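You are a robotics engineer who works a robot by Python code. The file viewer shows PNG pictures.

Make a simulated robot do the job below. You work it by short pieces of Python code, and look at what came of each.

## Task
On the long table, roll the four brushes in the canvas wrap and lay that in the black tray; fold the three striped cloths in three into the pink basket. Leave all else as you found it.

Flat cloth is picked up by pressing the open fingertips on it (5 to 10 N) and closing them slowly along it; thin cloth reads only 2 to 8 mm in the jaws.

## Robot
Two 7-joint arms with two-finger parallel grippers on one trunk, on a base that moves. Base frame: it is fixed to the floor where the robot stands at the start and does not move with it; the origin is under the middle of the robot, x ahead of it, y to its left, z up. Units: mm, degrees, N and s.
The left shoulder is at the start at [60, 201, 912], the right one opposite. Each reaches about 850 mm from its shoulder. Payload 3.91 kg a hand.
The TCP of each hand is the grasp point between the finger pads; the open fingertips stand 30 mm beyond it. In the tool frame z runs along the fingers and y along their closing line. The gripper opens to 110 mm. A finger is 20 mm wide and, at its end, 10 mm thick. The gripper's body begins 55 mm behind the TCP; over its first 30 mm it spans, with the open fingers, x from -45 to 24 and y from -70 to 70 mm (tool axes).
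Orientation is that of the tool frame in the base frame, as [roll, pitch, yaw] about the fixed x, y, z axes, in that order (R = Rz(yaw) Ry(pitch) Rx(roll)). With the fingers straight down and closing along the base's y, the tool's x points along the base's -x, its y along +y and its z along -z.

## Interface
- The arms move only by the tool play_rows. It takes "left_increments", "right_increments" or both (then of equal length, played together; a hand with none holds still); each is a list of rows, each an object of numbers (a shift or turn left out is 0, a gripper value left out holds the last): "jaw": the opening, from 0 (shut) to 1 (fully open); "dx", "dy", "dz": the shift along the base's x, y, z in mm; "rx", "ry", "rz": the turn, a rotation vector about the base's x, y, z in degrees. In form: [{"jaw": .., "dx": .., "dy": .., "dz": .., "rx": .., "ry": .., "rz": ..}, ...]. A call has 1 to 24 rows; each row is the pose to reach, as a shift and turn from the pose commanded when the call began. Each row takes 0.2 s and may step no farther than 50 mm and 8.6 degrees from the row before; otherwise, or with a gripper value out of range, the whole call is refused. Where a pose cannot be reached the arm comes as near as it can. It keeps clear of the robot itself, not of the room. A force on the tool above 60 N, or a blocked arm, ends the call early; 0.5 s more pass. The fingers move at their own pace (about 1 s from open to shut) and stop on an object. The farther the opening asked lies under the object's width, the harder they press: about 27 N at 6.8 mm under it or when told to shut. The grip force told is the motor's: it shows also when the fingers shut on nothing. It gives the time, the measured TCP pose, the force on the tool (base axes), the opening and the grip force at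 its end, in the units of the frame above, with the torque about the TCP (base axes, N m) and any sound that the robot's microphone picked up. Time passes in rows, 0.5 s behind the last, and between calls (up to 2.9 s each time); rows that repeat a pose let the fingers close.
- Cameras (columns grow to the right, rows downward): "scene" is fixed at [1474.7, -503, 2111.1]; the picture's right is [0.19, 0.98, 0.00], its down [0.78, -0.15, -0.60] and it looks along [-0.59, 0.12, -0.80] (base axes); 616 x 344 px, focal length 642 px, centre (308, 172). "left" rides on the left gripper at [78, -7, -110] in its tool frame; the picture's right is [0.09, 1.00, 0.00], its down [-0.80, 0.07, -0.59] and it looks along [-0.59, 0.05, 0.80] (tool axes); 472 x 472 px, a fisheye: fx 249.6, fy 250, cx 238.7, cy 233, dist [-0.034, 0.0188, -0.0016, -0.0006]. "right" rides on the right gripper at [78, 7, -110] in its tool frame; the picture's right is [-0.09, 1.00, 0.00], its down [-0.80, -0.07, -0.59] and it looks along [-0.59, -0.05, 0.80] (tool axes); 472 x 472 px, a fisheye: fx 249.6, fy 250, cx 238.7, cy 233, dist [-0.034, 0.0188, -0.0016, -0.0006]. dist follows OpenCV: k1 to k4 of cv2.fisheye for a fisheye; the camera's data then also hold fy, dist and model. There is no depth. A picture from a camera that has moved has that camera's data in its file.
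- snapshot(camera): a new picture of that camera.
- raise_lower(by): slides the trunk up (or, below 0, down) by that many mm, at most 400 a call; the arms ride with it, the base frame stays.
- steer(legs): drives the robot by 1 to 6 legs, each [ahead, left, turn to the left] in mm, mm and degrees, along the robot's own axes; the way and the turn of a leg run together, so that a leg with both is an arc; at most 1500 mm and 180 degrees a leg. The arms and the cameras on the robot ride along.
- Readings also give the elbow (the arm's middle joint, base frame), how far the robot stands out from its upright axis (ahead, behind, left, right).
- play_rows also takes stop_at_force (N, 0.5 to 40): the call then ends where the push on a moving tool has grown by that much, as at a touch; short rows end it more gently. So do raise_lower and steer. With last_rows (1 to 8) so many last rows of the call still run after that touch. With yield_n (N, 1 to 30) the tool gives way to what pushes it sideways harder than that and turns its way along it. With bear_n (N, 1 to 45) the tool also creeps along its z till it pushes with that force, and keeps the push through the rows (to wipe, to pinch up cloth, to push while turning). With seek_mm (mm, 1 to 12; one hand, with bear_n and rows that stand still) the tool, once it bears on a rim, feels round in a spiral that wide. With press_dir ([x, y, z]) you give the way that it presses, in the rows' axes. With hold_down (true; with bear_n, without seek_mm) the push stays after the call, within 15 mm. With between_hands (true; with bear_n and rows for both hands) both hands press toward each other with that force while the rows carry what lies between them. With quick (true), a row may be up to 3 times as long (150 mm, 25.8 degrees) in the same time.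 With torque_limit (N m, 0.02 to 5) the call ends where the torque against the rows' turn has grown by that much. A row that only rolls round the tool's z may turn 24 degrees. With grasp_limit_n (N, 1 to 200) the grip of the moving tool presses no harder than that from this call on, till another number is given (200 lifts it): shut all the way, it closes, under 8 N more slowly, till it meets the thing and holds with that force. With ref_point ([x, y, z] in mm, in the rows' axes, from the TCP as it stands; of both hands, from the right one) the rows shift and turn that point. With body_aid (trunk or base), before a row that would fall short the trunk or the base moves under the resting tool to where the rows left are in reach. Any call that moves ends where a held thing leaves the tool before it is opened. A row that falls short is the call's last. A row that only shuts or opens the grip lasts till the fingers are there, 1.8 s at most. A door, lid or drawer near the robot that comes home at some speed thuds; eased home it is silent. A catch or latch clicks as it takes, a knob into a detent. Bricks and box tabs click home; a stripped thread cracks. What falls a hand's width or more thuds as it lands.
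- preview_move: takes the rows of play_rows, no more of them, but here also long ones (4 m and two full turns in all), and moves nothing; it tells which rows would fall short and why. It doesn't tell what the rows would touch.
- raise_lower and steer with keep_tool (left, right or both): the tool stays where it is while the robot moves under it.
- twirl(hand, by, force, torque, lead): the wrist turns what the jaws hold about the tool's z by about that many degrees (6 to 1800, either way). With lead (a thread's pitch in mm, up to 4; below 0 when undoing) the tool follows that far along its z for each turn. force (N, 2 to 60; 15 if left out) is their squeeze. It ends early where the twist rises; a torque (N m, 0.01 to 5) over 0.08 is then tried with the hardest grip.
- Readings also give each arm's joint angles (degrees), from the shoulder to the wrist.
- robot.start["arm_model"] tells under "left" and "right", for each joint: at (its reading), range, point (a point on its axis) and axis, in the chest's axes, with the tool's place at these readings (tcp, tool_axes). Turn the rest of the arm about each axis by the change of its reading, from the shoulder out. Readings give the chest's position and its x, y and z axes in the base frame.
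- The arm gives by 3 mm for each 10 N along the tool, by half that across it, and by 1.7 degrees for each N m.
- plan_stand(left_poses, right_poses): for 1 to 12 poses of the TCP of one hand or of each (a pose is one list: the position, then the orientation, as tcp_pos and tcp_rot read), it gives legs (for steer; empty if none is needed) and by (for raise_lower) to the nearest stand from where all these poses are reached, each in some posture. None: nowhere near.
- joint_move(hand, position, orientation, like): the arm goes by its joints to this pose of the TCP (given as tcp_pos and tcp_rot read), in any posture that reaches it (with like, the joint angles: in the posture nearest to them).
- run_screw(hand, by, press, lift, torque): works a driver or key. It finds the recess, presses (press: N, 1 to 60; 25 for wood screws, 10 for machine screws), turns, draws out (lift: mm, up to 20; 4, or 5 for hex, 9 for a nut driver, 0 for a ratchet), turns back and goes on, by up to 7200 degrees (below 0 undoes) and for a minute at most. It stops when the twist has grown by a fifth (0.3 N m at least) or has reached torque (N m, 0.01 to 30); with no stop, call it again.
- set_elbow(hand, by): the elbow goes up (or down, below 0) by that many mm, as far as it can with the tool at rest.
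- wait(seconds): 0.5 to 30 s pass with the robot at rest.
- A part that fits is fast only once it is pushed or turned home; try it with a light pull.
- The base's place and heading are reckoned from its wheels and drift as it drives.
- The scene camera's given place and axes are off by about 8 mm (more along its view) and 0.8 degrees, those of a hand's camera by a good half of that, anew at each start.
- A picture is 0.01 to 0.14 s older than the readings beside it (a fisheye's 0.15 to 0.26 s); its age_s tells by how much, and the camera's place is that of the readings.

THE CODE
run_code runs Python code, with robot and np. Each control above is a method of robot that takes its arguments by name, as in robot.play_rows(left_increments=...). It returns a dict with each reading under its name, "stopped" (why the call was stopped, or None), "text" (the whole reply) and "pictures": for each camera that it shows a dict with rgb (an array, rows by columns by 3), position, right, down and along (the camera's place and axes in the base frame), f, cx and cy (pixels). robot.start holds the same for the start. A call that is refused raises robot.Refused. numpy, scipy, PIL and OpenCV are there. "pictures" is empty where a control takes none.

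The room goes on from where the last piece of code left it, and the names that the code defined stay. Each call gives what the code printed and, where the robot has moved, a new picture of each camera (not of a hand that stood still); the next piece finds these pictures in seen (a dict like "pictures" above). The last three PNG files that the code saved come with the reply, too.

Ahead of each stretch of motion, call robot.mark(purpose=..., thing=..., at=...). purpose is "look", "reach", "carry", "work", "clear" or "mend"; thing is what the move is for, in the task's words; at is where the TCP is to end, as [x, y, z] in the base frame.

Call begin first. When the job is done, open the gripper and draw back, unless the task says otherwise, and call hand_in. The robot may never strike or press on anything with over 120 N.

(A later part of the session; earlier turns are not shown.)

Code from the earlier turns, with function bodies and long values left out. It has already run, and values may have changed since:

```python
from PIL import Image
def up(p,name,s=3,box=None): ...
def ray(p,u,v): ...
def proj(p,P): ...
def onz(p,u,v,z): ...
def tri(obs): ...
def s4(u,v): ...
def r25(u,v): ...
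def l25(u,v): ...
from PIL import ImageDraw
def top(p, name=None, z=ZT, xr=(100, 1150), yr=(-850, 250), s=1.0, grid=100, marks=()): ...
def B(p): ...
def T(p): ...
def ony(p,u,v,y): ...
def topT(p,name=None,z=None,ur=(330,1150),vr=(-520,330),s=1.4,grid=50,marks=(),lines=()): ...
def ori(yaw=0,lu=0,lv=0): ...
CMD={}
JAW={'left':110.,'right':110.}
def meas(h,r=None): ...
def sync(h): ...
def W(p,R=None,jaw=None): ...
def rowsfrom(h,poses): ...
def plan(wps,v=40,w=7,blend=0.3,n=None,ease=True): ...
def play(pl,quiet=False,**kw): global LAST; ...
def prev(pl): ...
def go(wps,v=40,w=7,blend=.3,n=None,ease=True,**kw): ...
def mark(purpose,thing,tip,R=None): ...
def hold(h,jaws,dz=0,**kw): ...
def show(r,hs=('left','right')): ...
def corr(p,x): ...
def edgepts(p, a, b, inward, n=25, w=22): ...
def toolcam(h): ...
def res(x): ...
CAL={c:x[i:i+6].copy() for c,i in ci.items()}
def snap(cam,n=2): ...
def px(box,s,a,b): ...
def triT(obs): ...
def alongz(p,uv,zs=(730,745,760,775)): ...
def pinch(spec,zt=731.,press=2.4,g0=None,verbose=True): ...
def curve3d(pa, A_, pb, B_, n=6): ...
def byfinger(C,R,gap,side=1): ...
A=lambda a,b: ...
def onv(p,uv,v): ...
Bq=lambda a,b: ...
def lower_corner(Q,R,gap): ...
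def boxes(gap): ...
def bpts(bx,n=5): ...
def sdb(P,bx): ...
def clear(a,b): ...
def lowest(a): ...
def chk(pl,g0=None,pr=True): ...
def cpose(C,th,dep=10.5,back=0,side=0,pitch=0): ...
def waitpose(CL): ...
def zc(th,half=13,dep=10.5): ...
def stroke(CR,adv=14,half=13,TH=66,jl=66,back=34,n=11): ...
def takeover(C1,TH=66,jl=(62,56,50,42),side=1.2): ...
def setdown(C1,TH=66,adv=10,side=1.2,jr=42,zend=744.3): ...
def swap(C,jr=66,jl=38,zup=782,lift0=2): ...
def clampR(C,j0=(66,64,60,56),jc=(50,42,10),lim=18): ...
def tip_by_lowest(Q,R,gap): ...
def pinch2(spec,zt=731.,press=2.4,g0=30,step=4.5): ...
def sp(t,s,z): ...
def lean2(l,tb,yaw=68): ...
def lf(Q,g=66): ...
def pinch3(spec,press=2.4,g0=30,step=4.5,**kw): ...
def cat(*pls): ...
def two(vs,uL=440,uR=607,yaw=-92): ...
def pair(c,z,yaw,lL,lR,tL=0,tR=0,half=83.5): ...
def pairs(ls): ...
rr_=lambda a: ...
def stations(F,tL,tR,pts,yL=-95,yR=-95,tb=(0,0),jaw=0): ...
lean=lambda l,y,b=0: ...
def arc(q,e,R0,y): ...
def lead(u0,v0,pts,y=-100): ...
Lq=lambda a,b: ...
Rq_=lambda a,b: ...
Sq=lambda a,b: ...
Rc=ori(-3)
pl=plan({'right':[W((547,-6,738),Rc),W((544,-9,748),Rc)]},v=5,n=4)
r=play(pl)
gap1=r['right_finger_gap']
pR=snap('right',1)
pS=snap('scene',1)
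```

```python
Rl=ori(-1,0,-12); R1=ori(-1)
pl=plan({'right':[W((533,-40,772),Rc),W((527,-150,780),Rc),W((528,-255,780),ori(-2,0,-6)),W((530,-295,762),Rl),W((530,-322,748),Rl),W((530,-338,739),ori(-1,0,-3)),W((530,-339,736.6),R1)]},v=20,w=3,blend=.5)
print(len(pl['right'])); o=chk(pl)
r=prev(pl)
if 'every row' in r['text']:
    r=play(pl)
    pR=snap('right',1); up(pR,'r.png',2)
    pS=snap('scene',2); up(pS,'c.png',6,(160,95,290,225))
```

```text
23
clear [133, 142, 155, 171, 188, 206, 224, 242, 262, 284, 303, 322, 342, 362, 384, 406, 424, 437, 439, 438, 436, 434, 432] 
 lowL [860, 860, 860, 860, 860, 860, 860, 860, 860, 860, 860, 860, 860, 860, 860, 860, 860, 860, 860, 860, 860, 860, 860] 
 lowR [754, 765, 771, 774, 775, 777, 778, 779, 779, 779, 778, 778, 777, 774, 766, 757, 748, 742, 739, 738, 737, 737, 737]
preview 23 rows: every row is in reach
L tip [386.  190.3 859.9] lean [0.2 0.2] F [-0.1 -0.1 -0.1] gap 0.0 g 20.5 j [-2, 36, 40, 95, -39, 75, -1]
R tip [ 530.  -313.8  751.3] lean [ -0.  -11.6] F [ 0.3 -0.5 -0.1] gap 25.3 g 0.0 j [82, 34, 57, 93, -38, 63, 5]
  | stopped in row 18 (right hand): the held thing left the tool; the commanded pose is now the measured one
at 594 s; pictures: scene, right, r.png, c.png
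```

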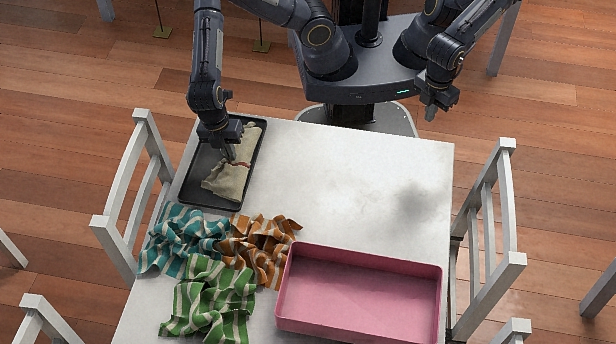

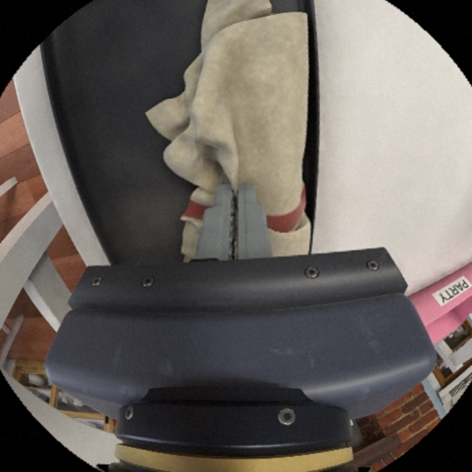

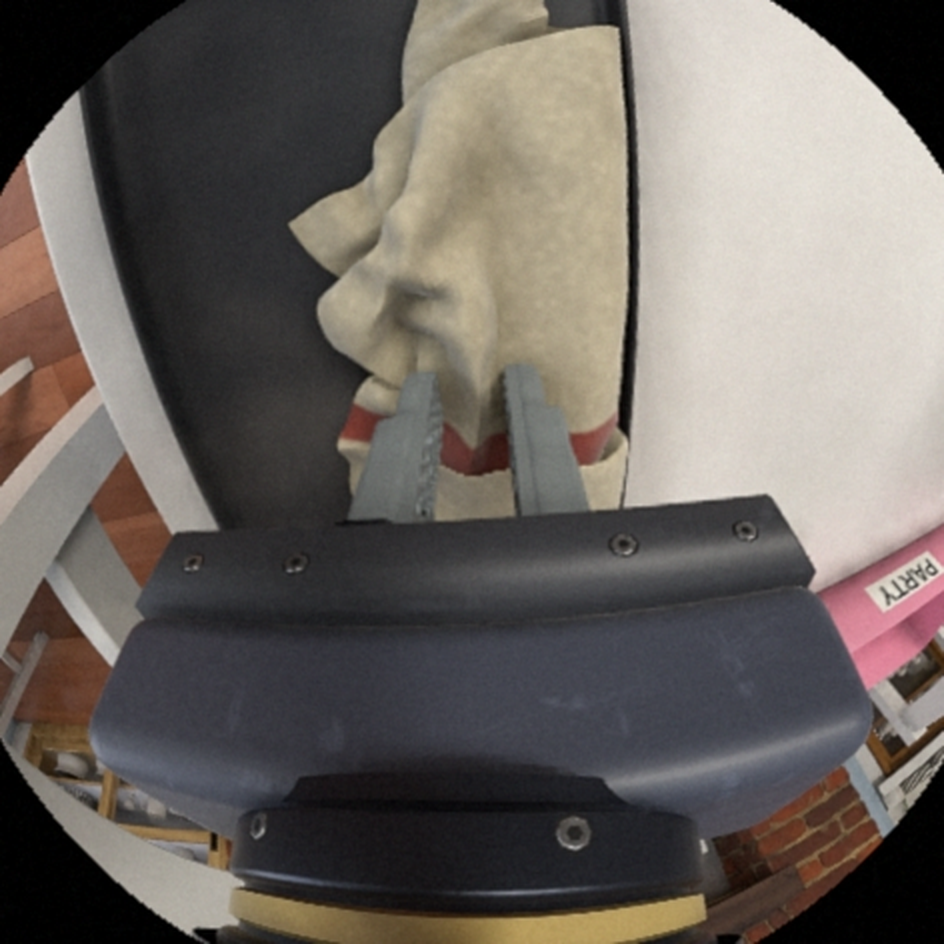

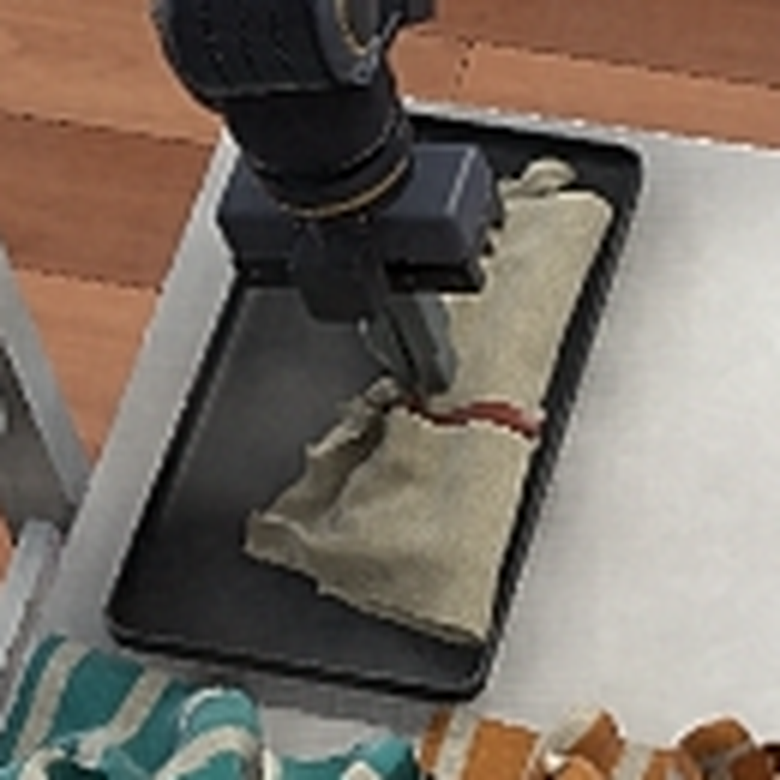

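```python
print(r['text'][-700:])
pR=snap('right',3); up(pR,'r.png',2)
pS=snap('scene',4); topT(pS,'b.png',z=742,ur=(350,710),vr=(-440,-220),s=2.6,grid=20)
topT(pR,'a.png',z=744,ur=(380,600),vr=(-420,-230),s=4,grid=20)
```

```text
right_tcp_pos: [378.5, -489.9, 780.7]
right_tcp_rot: [168.4, -0.2, 157.8]
right_force: [0.1, -0.6, -0.1]
right_wrist_torque: [0.1, 0.01, 0.01]
right_finger_gap: 25.3
right_grasp_force: 0.0
right_joint angles: [82.3, 33.5, 57.0, 92.6, -37.6, 63.4, 5.2]
right_elbow: [85.0, -472.0, 1115.0]
right joints allow a turn about the tool's z of: [190.0, -200.0]
trunk travel left (down, up): [-358.0, 232.0]
robot x, y, heading: [-0.3, 0.4, -0.4]
stands out: [490.0, 290.0, 360.0, 580.0]
chest position: [1.4, -1.1, 913.7]
chest axes: [[1.0, 0.0, -0.0016], [0.0001, 1.0, 0.0012], [0.0016, -0.0012, 1.0]]
stopped in row 18 (right hand): the held thing left the tool; the commanded pose is now the measured one
at 594 s; pictures: r.png, b.png, a.png
```

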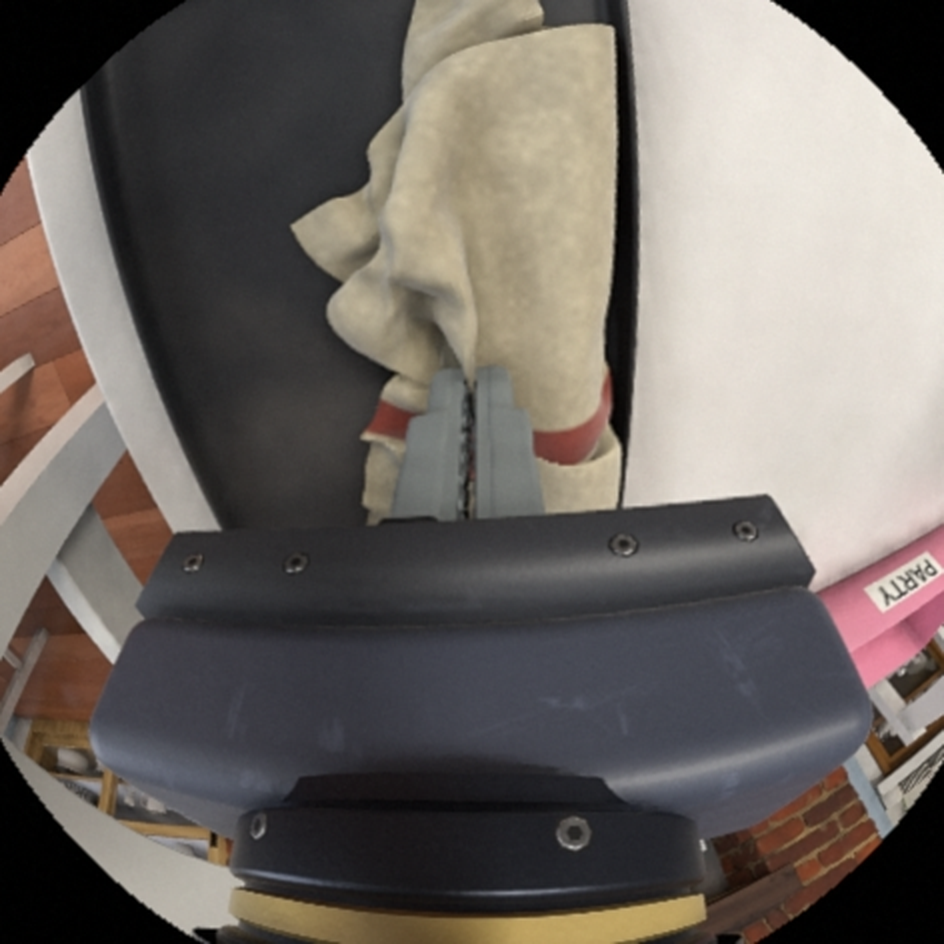

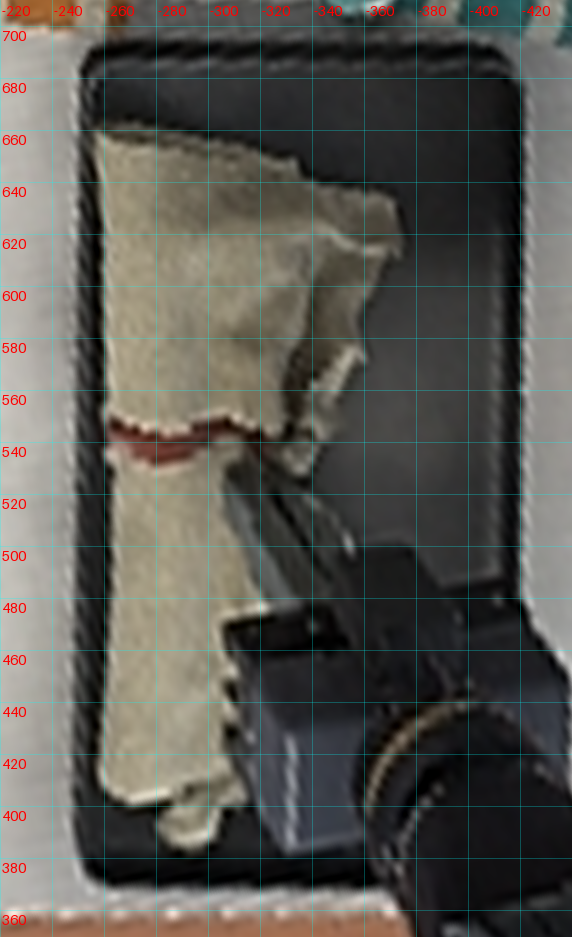

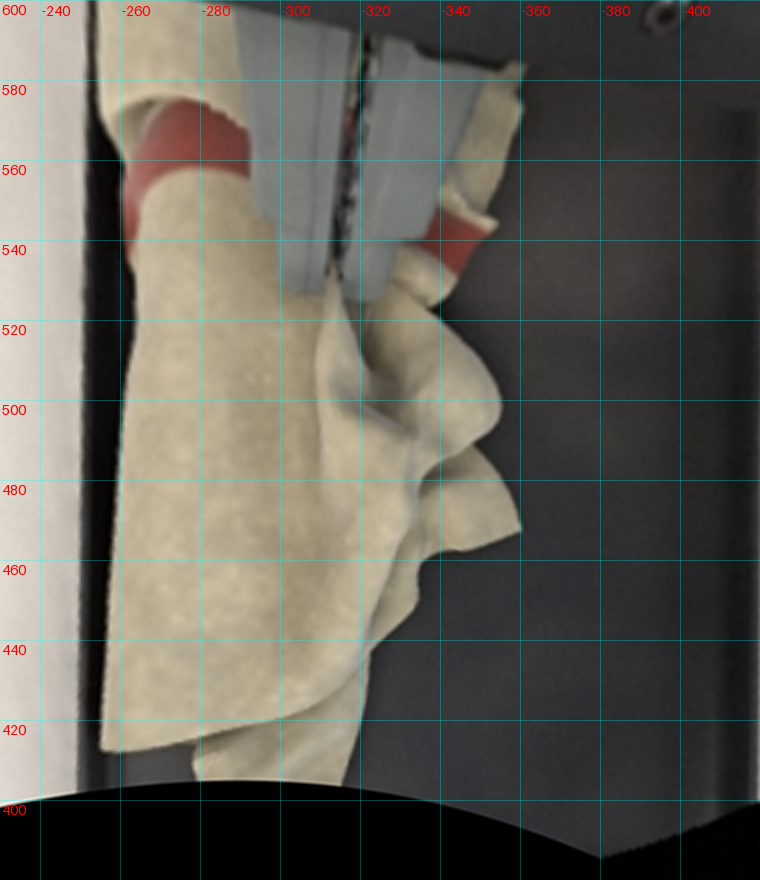

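```python
pR_slip=pR
JAW['right']=0.0
mark('clear','canvas wrap',(545,-305,800),R1)
p0,Rr=CMD['right']
pl=cat({'right':[(p0+np.array([0,-2,0]),Rr,20),(p0+np.array([0,-3,1]),Rr,28)]})
CMDb=dict(CMD); CMD['right']=(p0+np.array([0,-3,1]),Rr); JAW['right']=28
pl2=plan({'right':[W((532,-320,772),ori(-1,0,-8),34),W((560,-305,810),R1,70)]},v=16,w=4)
CMD['right']=CMDb['right']; JAW['right']=0
r=play(cat(pl,pl2))
pR=snap('right',3); up(pR,'r.png',2)
pS=snap('scene',4); topT(pS,'b.png',z=742,ur=(350,710),vr=(-440,-220),s=2.6,grid=20)
topT(pR,'a.png',z=744,ur=(380,680),vr=(-420,-230),s=3.3,grid=20)
```

```text
L tip [385.9 190.4 860. ] lean [0.2 0.2] F [ 0.  -0.1 -0.1] gap 0.0 g 20.0 j [-2, 36, 40, 95, -39, 75, -1]
R tip [ 560.  -305.5  810. ] lean [-0.1  0.2] F [-0.1 -0.3 -0.3] gap 70.4 g 0.0 j [69, 28, 53, 88, -44, 72, 14]
at 596 s; pictures: scene, right, r.png, b.png, a.png
```

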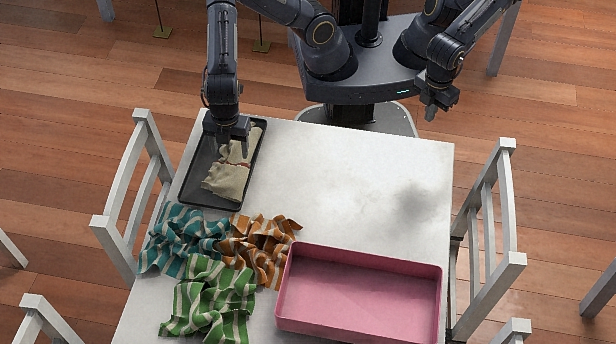

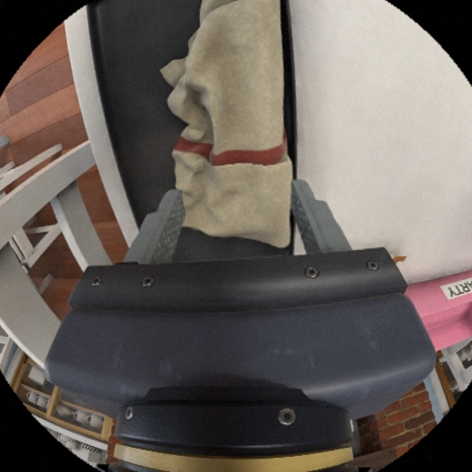

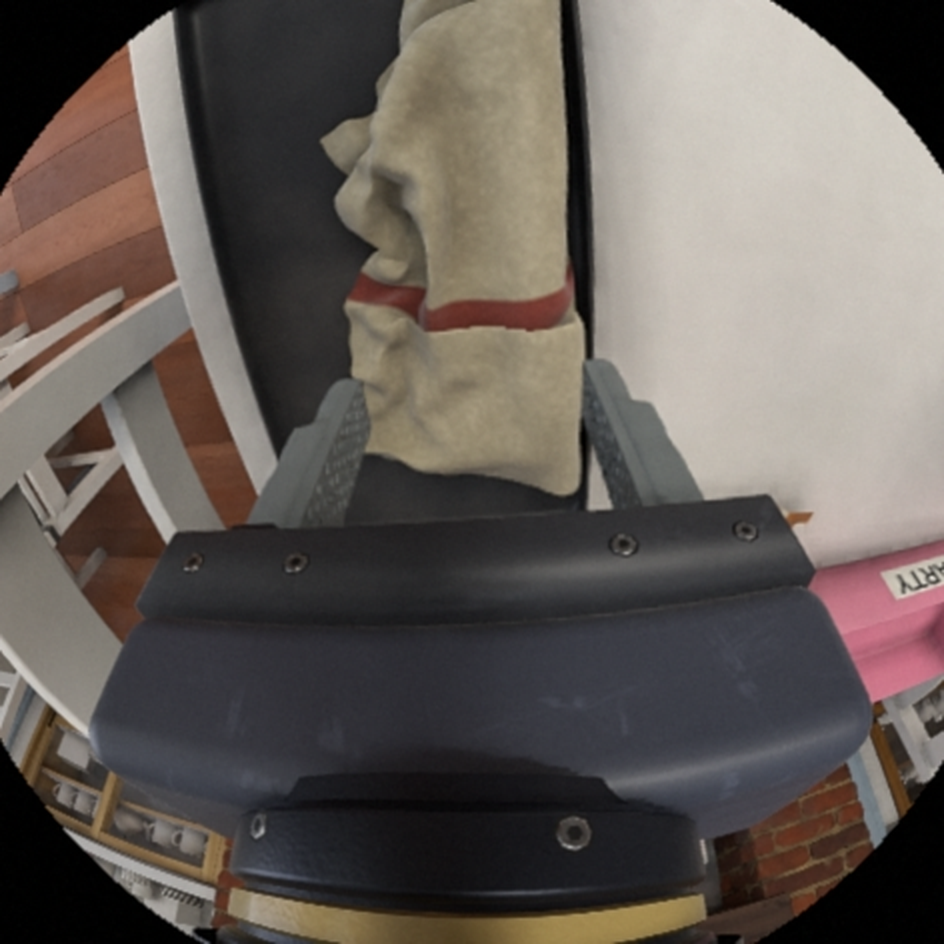

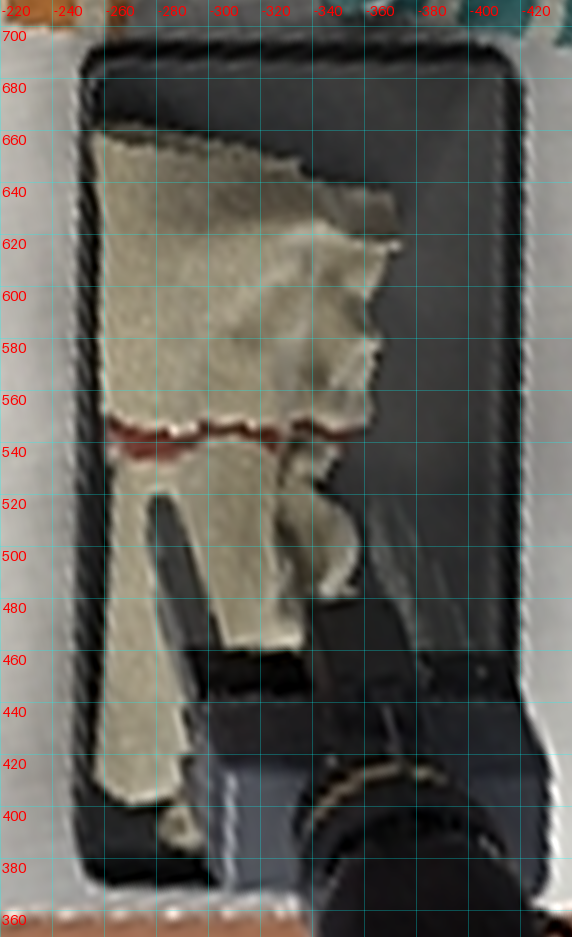

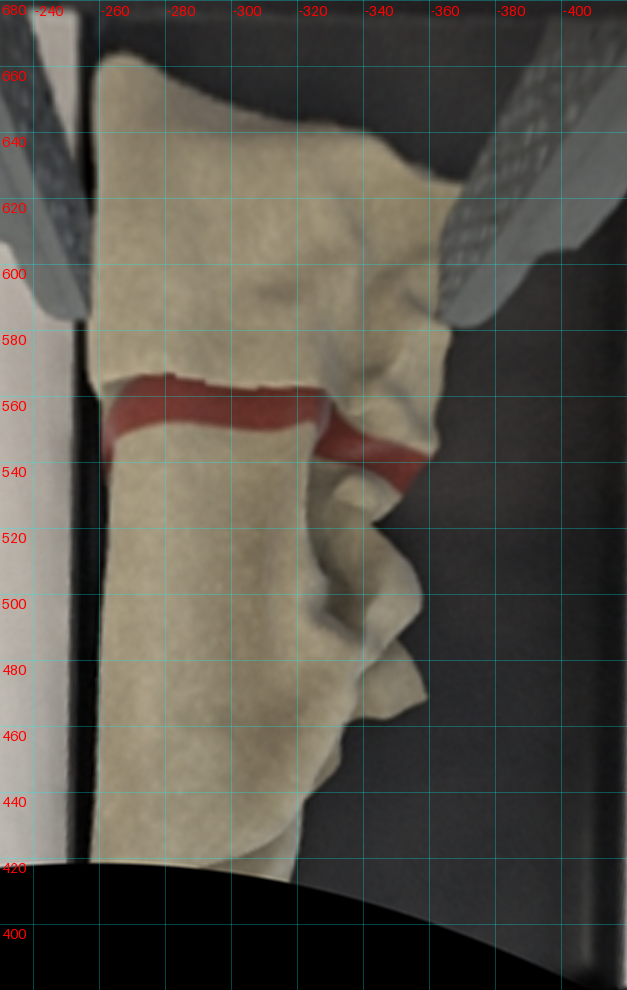

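```python
pA=pR
mark('mend','canvas wrap',(530,-268,785),R1)
r=go({'right':[W((530,-268,785),R1,80)]},v=16)
pB=snap('right',4); up(pB,'r.png',2)
def sweep(pa,pb,ur,vr,zs,s=2,sig=4):
    from scipy.ndimage import gaussian_filter as gf
    sc=[]
    for z in zs:
        a=topT(pa,None,z,ur,vr,s).astype(float).mean(-1); b=topT(pb,None,z,ur,vr,s).astype(float).mean(-1)
        a=gf(a,.8*s)-gf(a,3*s); b=gf(b,.8*s)-gf(b,3*s)
        k=(sig*2.5*s,sig*.6*s)
        sc.append(gf(a*b,k)/np.sqrt(gf(a*a,k)*gf(b*b,k)+1e-6))
    sc=np.array(sc); return np.array(zs)[sc.argmax(0)],sc.max(0)
zs=np.arange(730,776,1.)
Z,C=sweep(pA,pB,(430,580),(-370,-245),zs)
vs=np.arange(-250,-366,-6)
print('v   ',' '.join('%4d'%v for v in vs))
for u in range(570,435,-12):
    print(u,' ',' '.join(('%4d'%Z[int((580-u)*2),int((-245-v)*2)] if C[int((580-u)*2),int((-245-v)*2)]>.55 else '   .') for v in vs))
```

```text
L tip [385.9 190.5 860. ] lean [0.2 0.2] F [-0.  -0.2 -0.1] gap 0.0 g 20.3 j [-2, 36, 40, 95, -39, 76, -1]
R tip [ 530.  -268.   785.1] lean [0.1 0.2] F [ 0.1 -0.4 -0.1] gap 80.3 g 0.1 j [70, 26, 54, 98, -45, 66, 22]
v    -250 -256 -262 -268 -274 -280 -286 -292 -298 -304 -310 -316 -322 -328 -334 -340 -346 -352 -358 -364
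570    746  750  751  761  765  765  765  762  758  759  760  761    .    .    .    .    .    .  741  735
558    745  749  748  756  765  764  764  761  758  758  760  760    .    .    .    .    .  744  741  738
546    745  747  743  750  764  764  763  760  756  755  757  758    .    .    .  744  743  743  741  739
534    746  744  744  746  762  763  762  759  755  753  753  754    .    .  747  745  743  741  742  740
522    745  745  747  747  760  763  762  758  755  753  755  763  762  758  750  746  746  745  743  741
510    745  746  749  749  760  763  762  758  754  753  761  763  761  757  752  748  747  745  743  742
498    745  747  750  751  761  763  761  758  753  752  759  764  761  757  758  756  749  743  742  742
486    745  748  751  752  762  763  760  758  753  752  756  765  762  762  761  757  749  740  738  739
474    745  749  751  752  763  763  760  758  755  753  755  762  763  760  758  756  747  739  737  736
462    745  749  750  752  763  763  761  758  756  754  756  757  755  751  755  747  745  740  736  736
450    745  748  750  752  763  763  761  758  757  756  756  749  750  746  755  747  744  741  736  736
438    745  747  748  751  763  762  761  759  758  757  754  746  747  746  742  747  744  741  736  733
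at 598 s; pictures: scene, right, r.png
```

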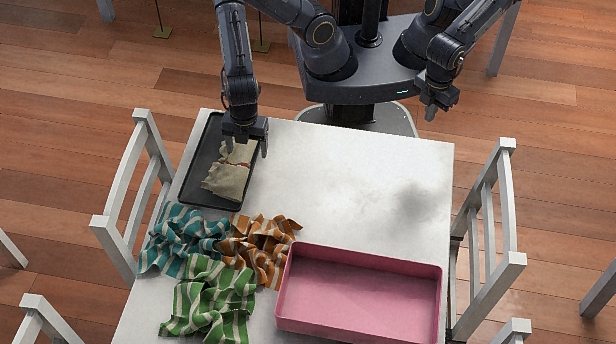

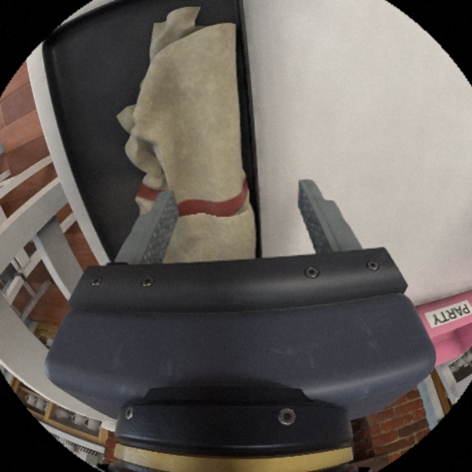

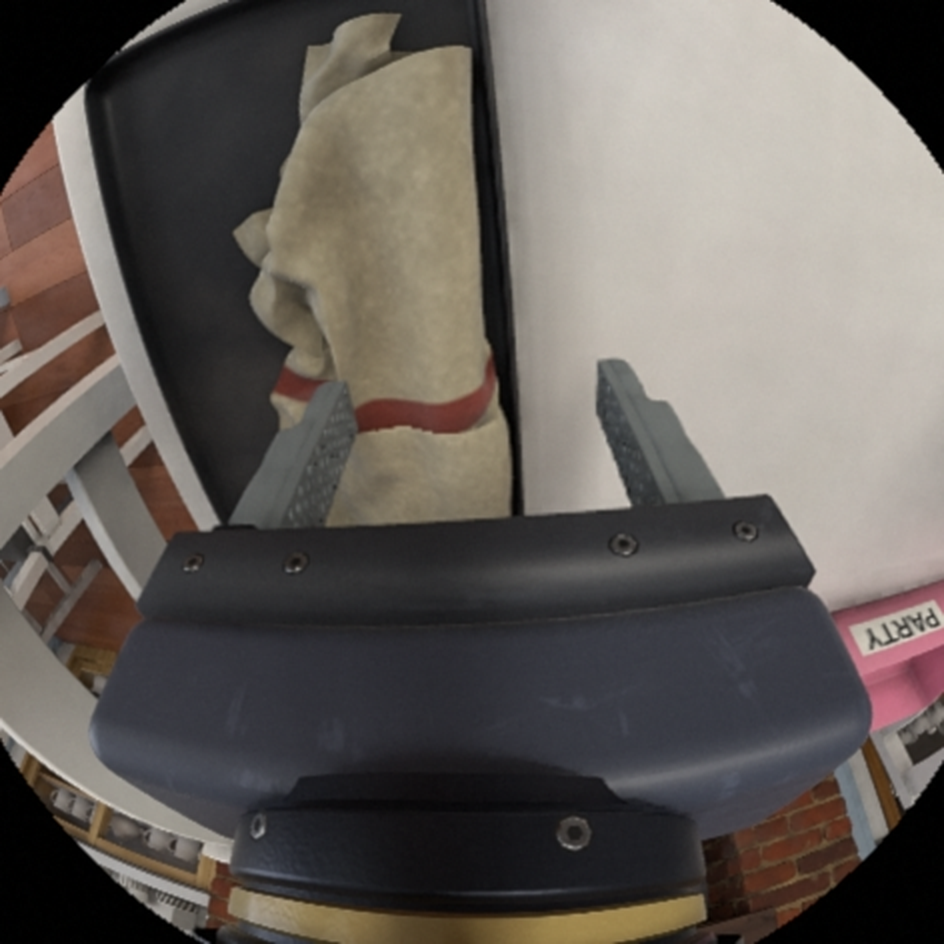

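```python
im=topT(pB,None,z=745,ur=(470,590),vr=(-320,-230),s=8)
g=(np.clip(im/255.,0,1)**.5*255).astype(np.uint8); I=Image.fromarray(g); d=ImageDraw.Draw(I,'RGBA')
for v in range(-230,-321,-10):
    c=(-230-v)*8; d.line([(c,0),(c,40)],fill=(0,255,255,255)); d.text((c+2,2),str(v),fill=(255,0,0,255),font_size=16)
for u in range(480,590,20):
    rr=(590-u)*8; d.text((2,rr),str(u),fill=(255,0,0,255),font_size=16)
I.save('a.png')
print(T(pB['position']))
for u in (490,510,530): print(u,[(v,int(im[int((590-u)*8)-20:int((590-u)*8)+20,int((-230-v)*8)].mean())) for v in range(-248,-270,-1)])
```

```text
[ 456.10842707 -258.42594351  929.8923628 ]
490 [(-248, 137), (-249, 139), (-250, 145), (-251, 105), (-252, 50), (-253, 46), (-254, 21), (-255, 10), (-256, 21), (-257, 27), (-258, 21), (-259, 18), (-260, 15), (-261, 27), (-262, 106), (-263, 138), (-264, 137), (-265, 137), (-266, 139), (-267, 141), (-268, 140), (-269, 134)]
510 [(-248, 132), (-249, 128), (-250, 132), (-251, 115), (-252, 51), (-253, 37), (-254, 31), (-255, 16), (-256, 15), (-257, 21), (-258, 20), (-259, 19), (-260, 19), (-261, 18), (-262, 22), (-263, 78), (-264, 122), (-265, 133), (-266, 135), (-267, 135), (-268, 136), (-269, 137)]
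530 [(-248, 140), (-249, 137), (-250, 137), (-251, 134), (-252, 67), (-253, 33), (-254, 30), (-255, 19), (-256, 16), (-257, 21), (-258, 21), (-259, 19), (-260, 17), (-261, 17), (-262, 44), (-263, 96), (-264, 123), (-265, 126), (-266, 129), (-267, 130), (-268, 132), (-269, 136)]
at 598 s; pictures: a.png
```

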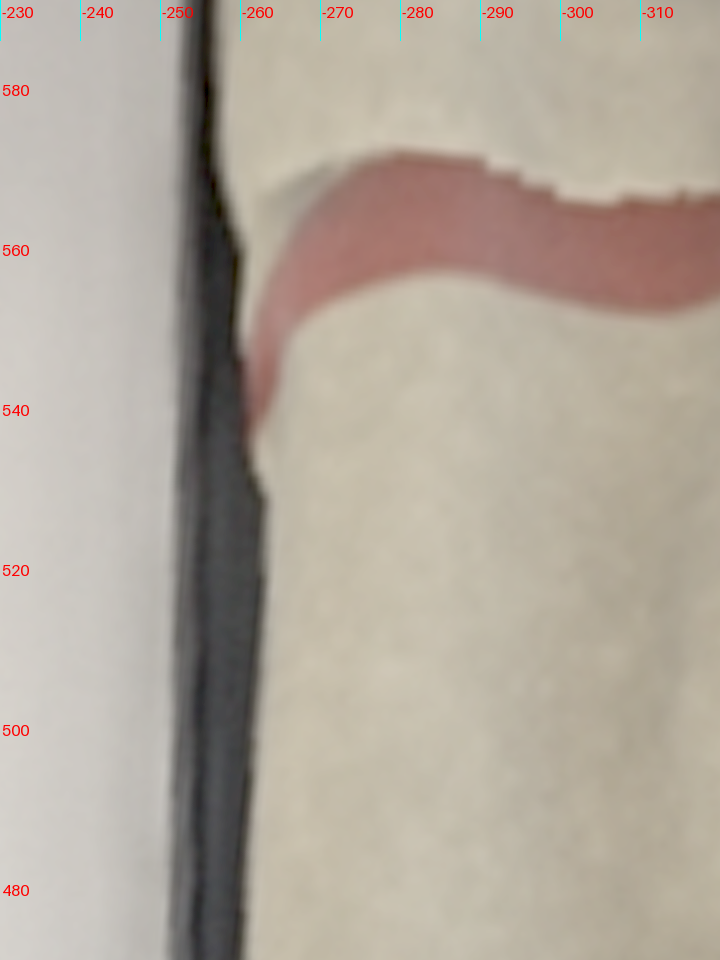

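```python
R0t=ori(-0.5)
mark('mend','canvas wrap',(528,-305,736.3),R0t)
pl=plan({'right':[W((529,-294,776),R0t,64),W((528,-299,753),R0t,64),W((528,-302,744),R0t,64),W((528,-305,736.5),R0t,64)]},v=9,blend=.2)
print(len(pl['right']))
r=play(pl)
pR=snap('right',2); up(pR,'r.png',2)
```

```text
10
L tip [385.8 190.4 860. ] lean [0.2 0.2] F [-0.  -0.2 -0.2] gap 0.0 g 20.7 j [-2, 36, 40, 95, -39, 75, -1]
R tip [ 527.8 -304.8  736.6] lean [ 0.1 -0.1] F [0.6 0.2 0.3] gap 63.4 g 0.0 j [74, 31, 51, 98, -49, 60, 18]
at 601 s; pictures: scene, right, r.png
```

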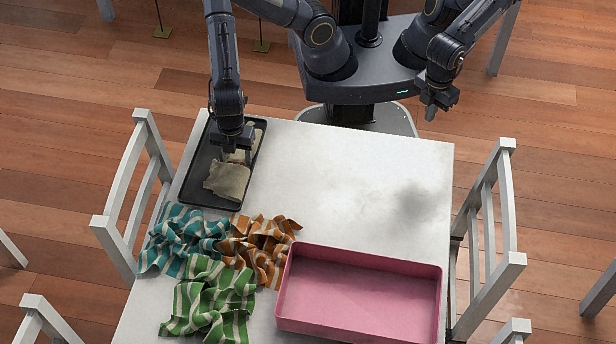

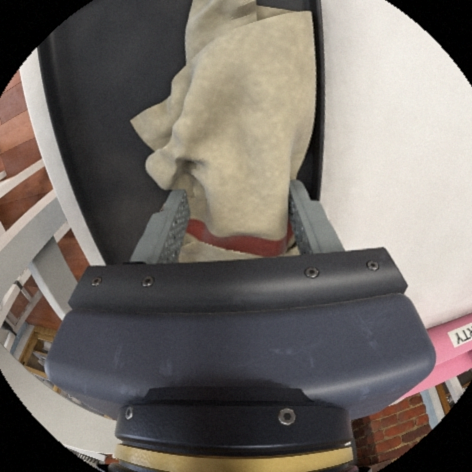

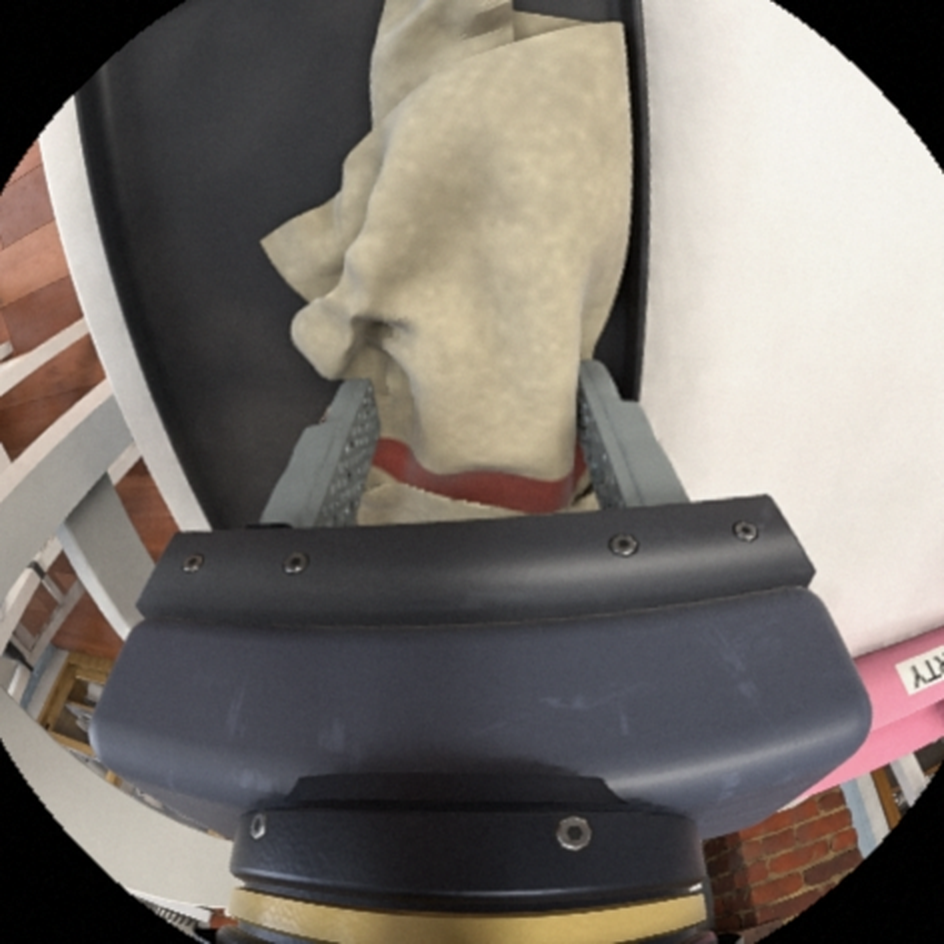

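```python
pl={'right':[(np.array([528,-303,736.2]),R0t,0),(np.array([528,-302,736.2]),R0t,0),(np.array([528,-302,736.2]),R0t,0)]}
r=play(pl,grasp_limit_n=18)
pR=snap('right',1); up(pR,'r.png',2)
pS=snap('scene',2); up(pS,'c.png',6,(160,95,290,225))
```

```text
L tip [385.8 190.2 860.1] lean [0.1 0.3] F [-0.  -0.2 -0.2] gap 0.0 g 19.9 j [-2, 36, 40, 95, -39, 75, -1]
R tip [ 528.1 -304.3  736.9] lean [0.  0.2] F [-0.3 -7.9  5.5] gap 37.1 g 15.4 j [73, 31, 51, 98, -49, 60, 18]
at 604 s; pictures: scene, right, r.png, c.png
```

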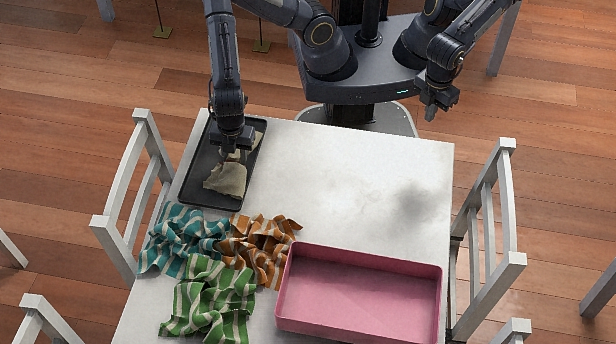

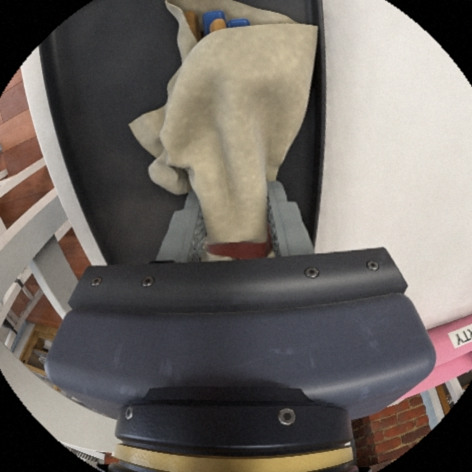

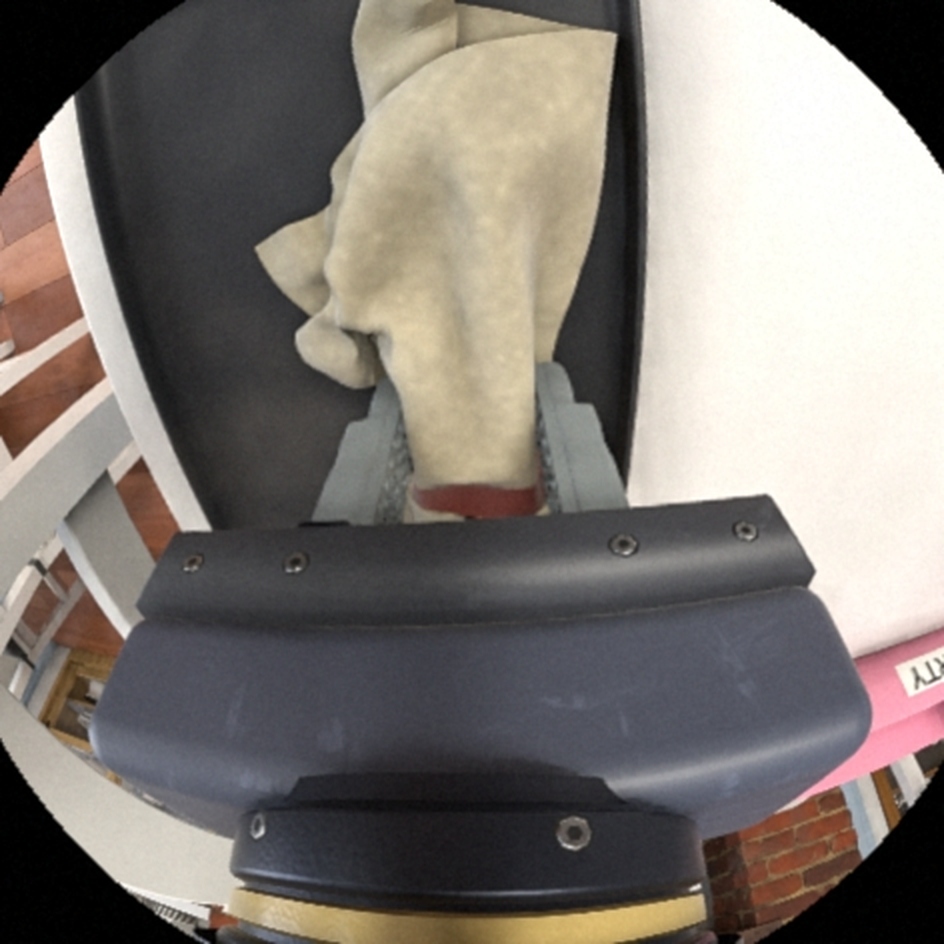

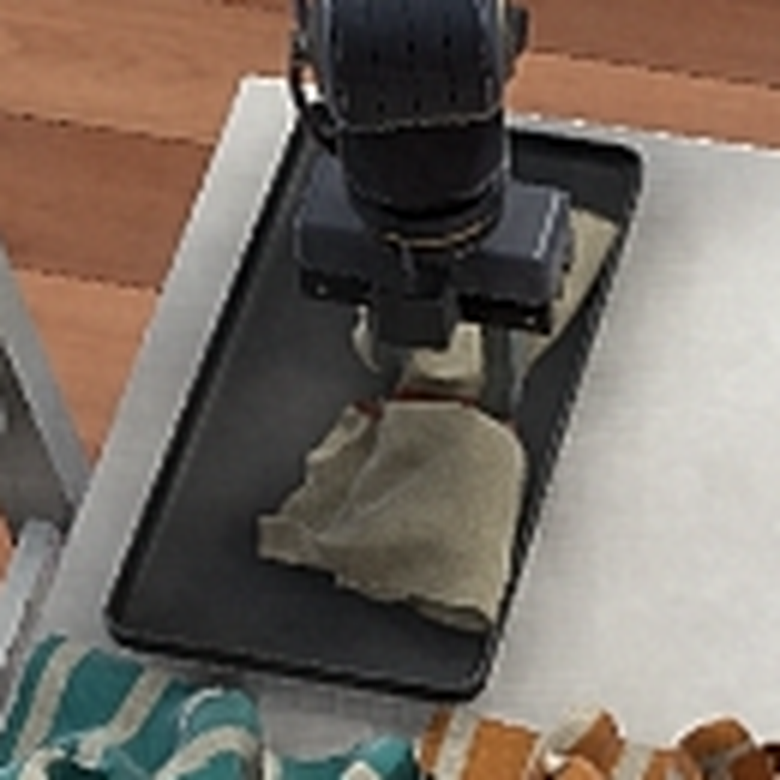

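```python
pR=snap('right',2); up(pR,'r.png',4,(130,0,360,270))
pS=snap('scene',3); up(pS,'c.png',6,(160,95,290,225))
topT(pR,'a.png',z=750,ur=(390,570),vr=(-390,-230),s=4.5,grid=20)
```

```text
at 610 s; pictures: r.png, c.png, a.png
```

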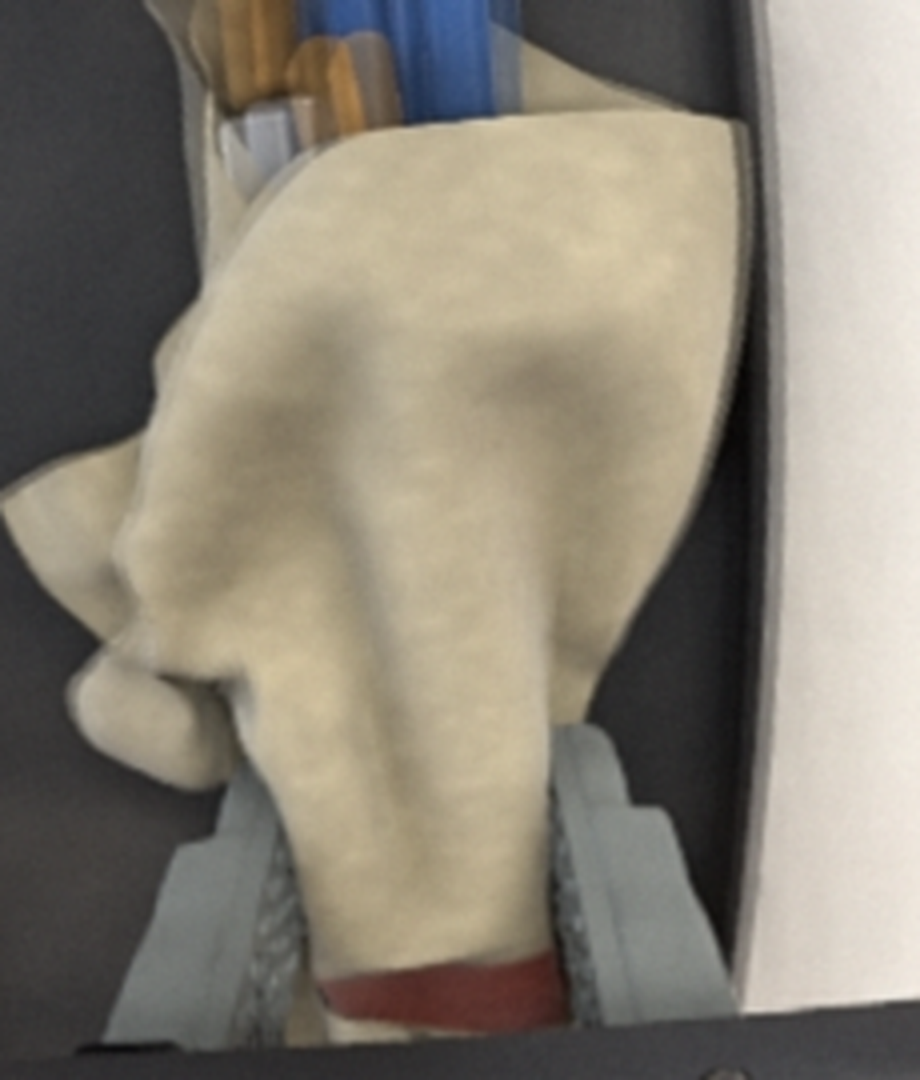

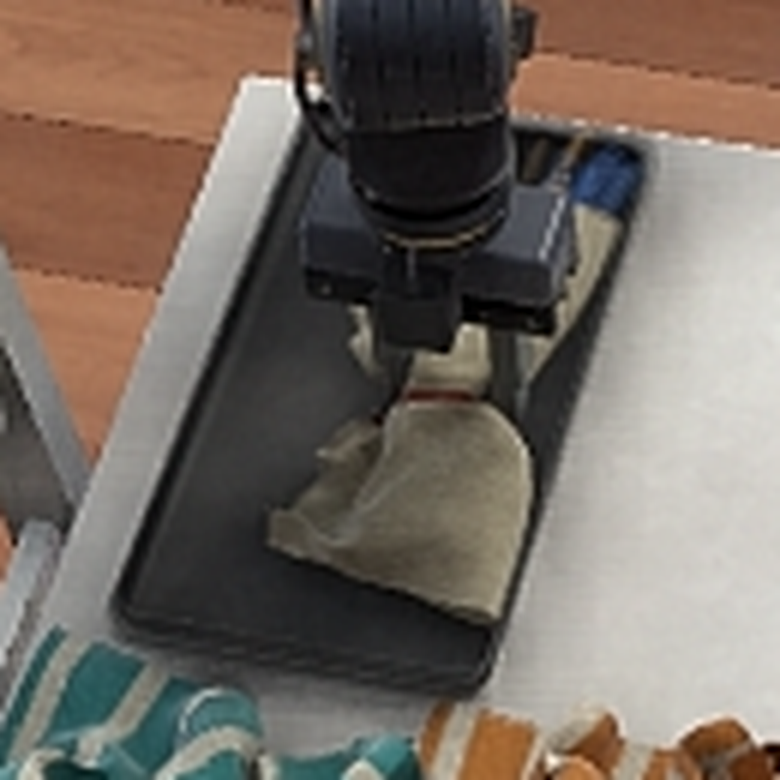

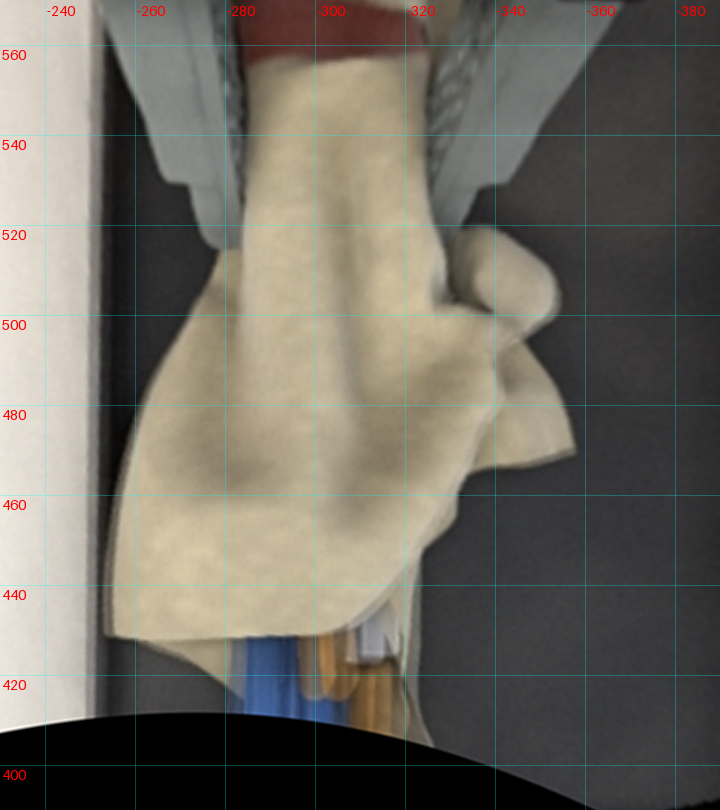

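```python
mark('mend','canvas wrap',(528,-305,738),R0t)
pl={'right':[(np.array([528,-305,737.5]),R0t,56),(np.array([528,-306,738]),R0t,60)]}
r=play(pl,grasp_limit_n=200)
pR=snap('right',2); up(pR,'r.png',4,(130,0,360,270))
pS=snap('scene',3); up(pS,'c.png',6,(160,95,290,225))
```

```text
L tip [385.8 190.4 860.1] lean [0.2 0.2] F [ 0.  -0.1 -0.1] gap 0.0 g 20.6 j [-2, 36, 40, 95, -39, 75, -1]
R tip [ 527.7 -305.9  738.5] lean [ 0.1 -0.1] F [ 0.1 -0.1 -0.9] gap 59.8 g 0.0 j [74, 31, 51, 98, -49, 60, 18]
at 612 s; pictures: scene, right, r.png, c.png
```

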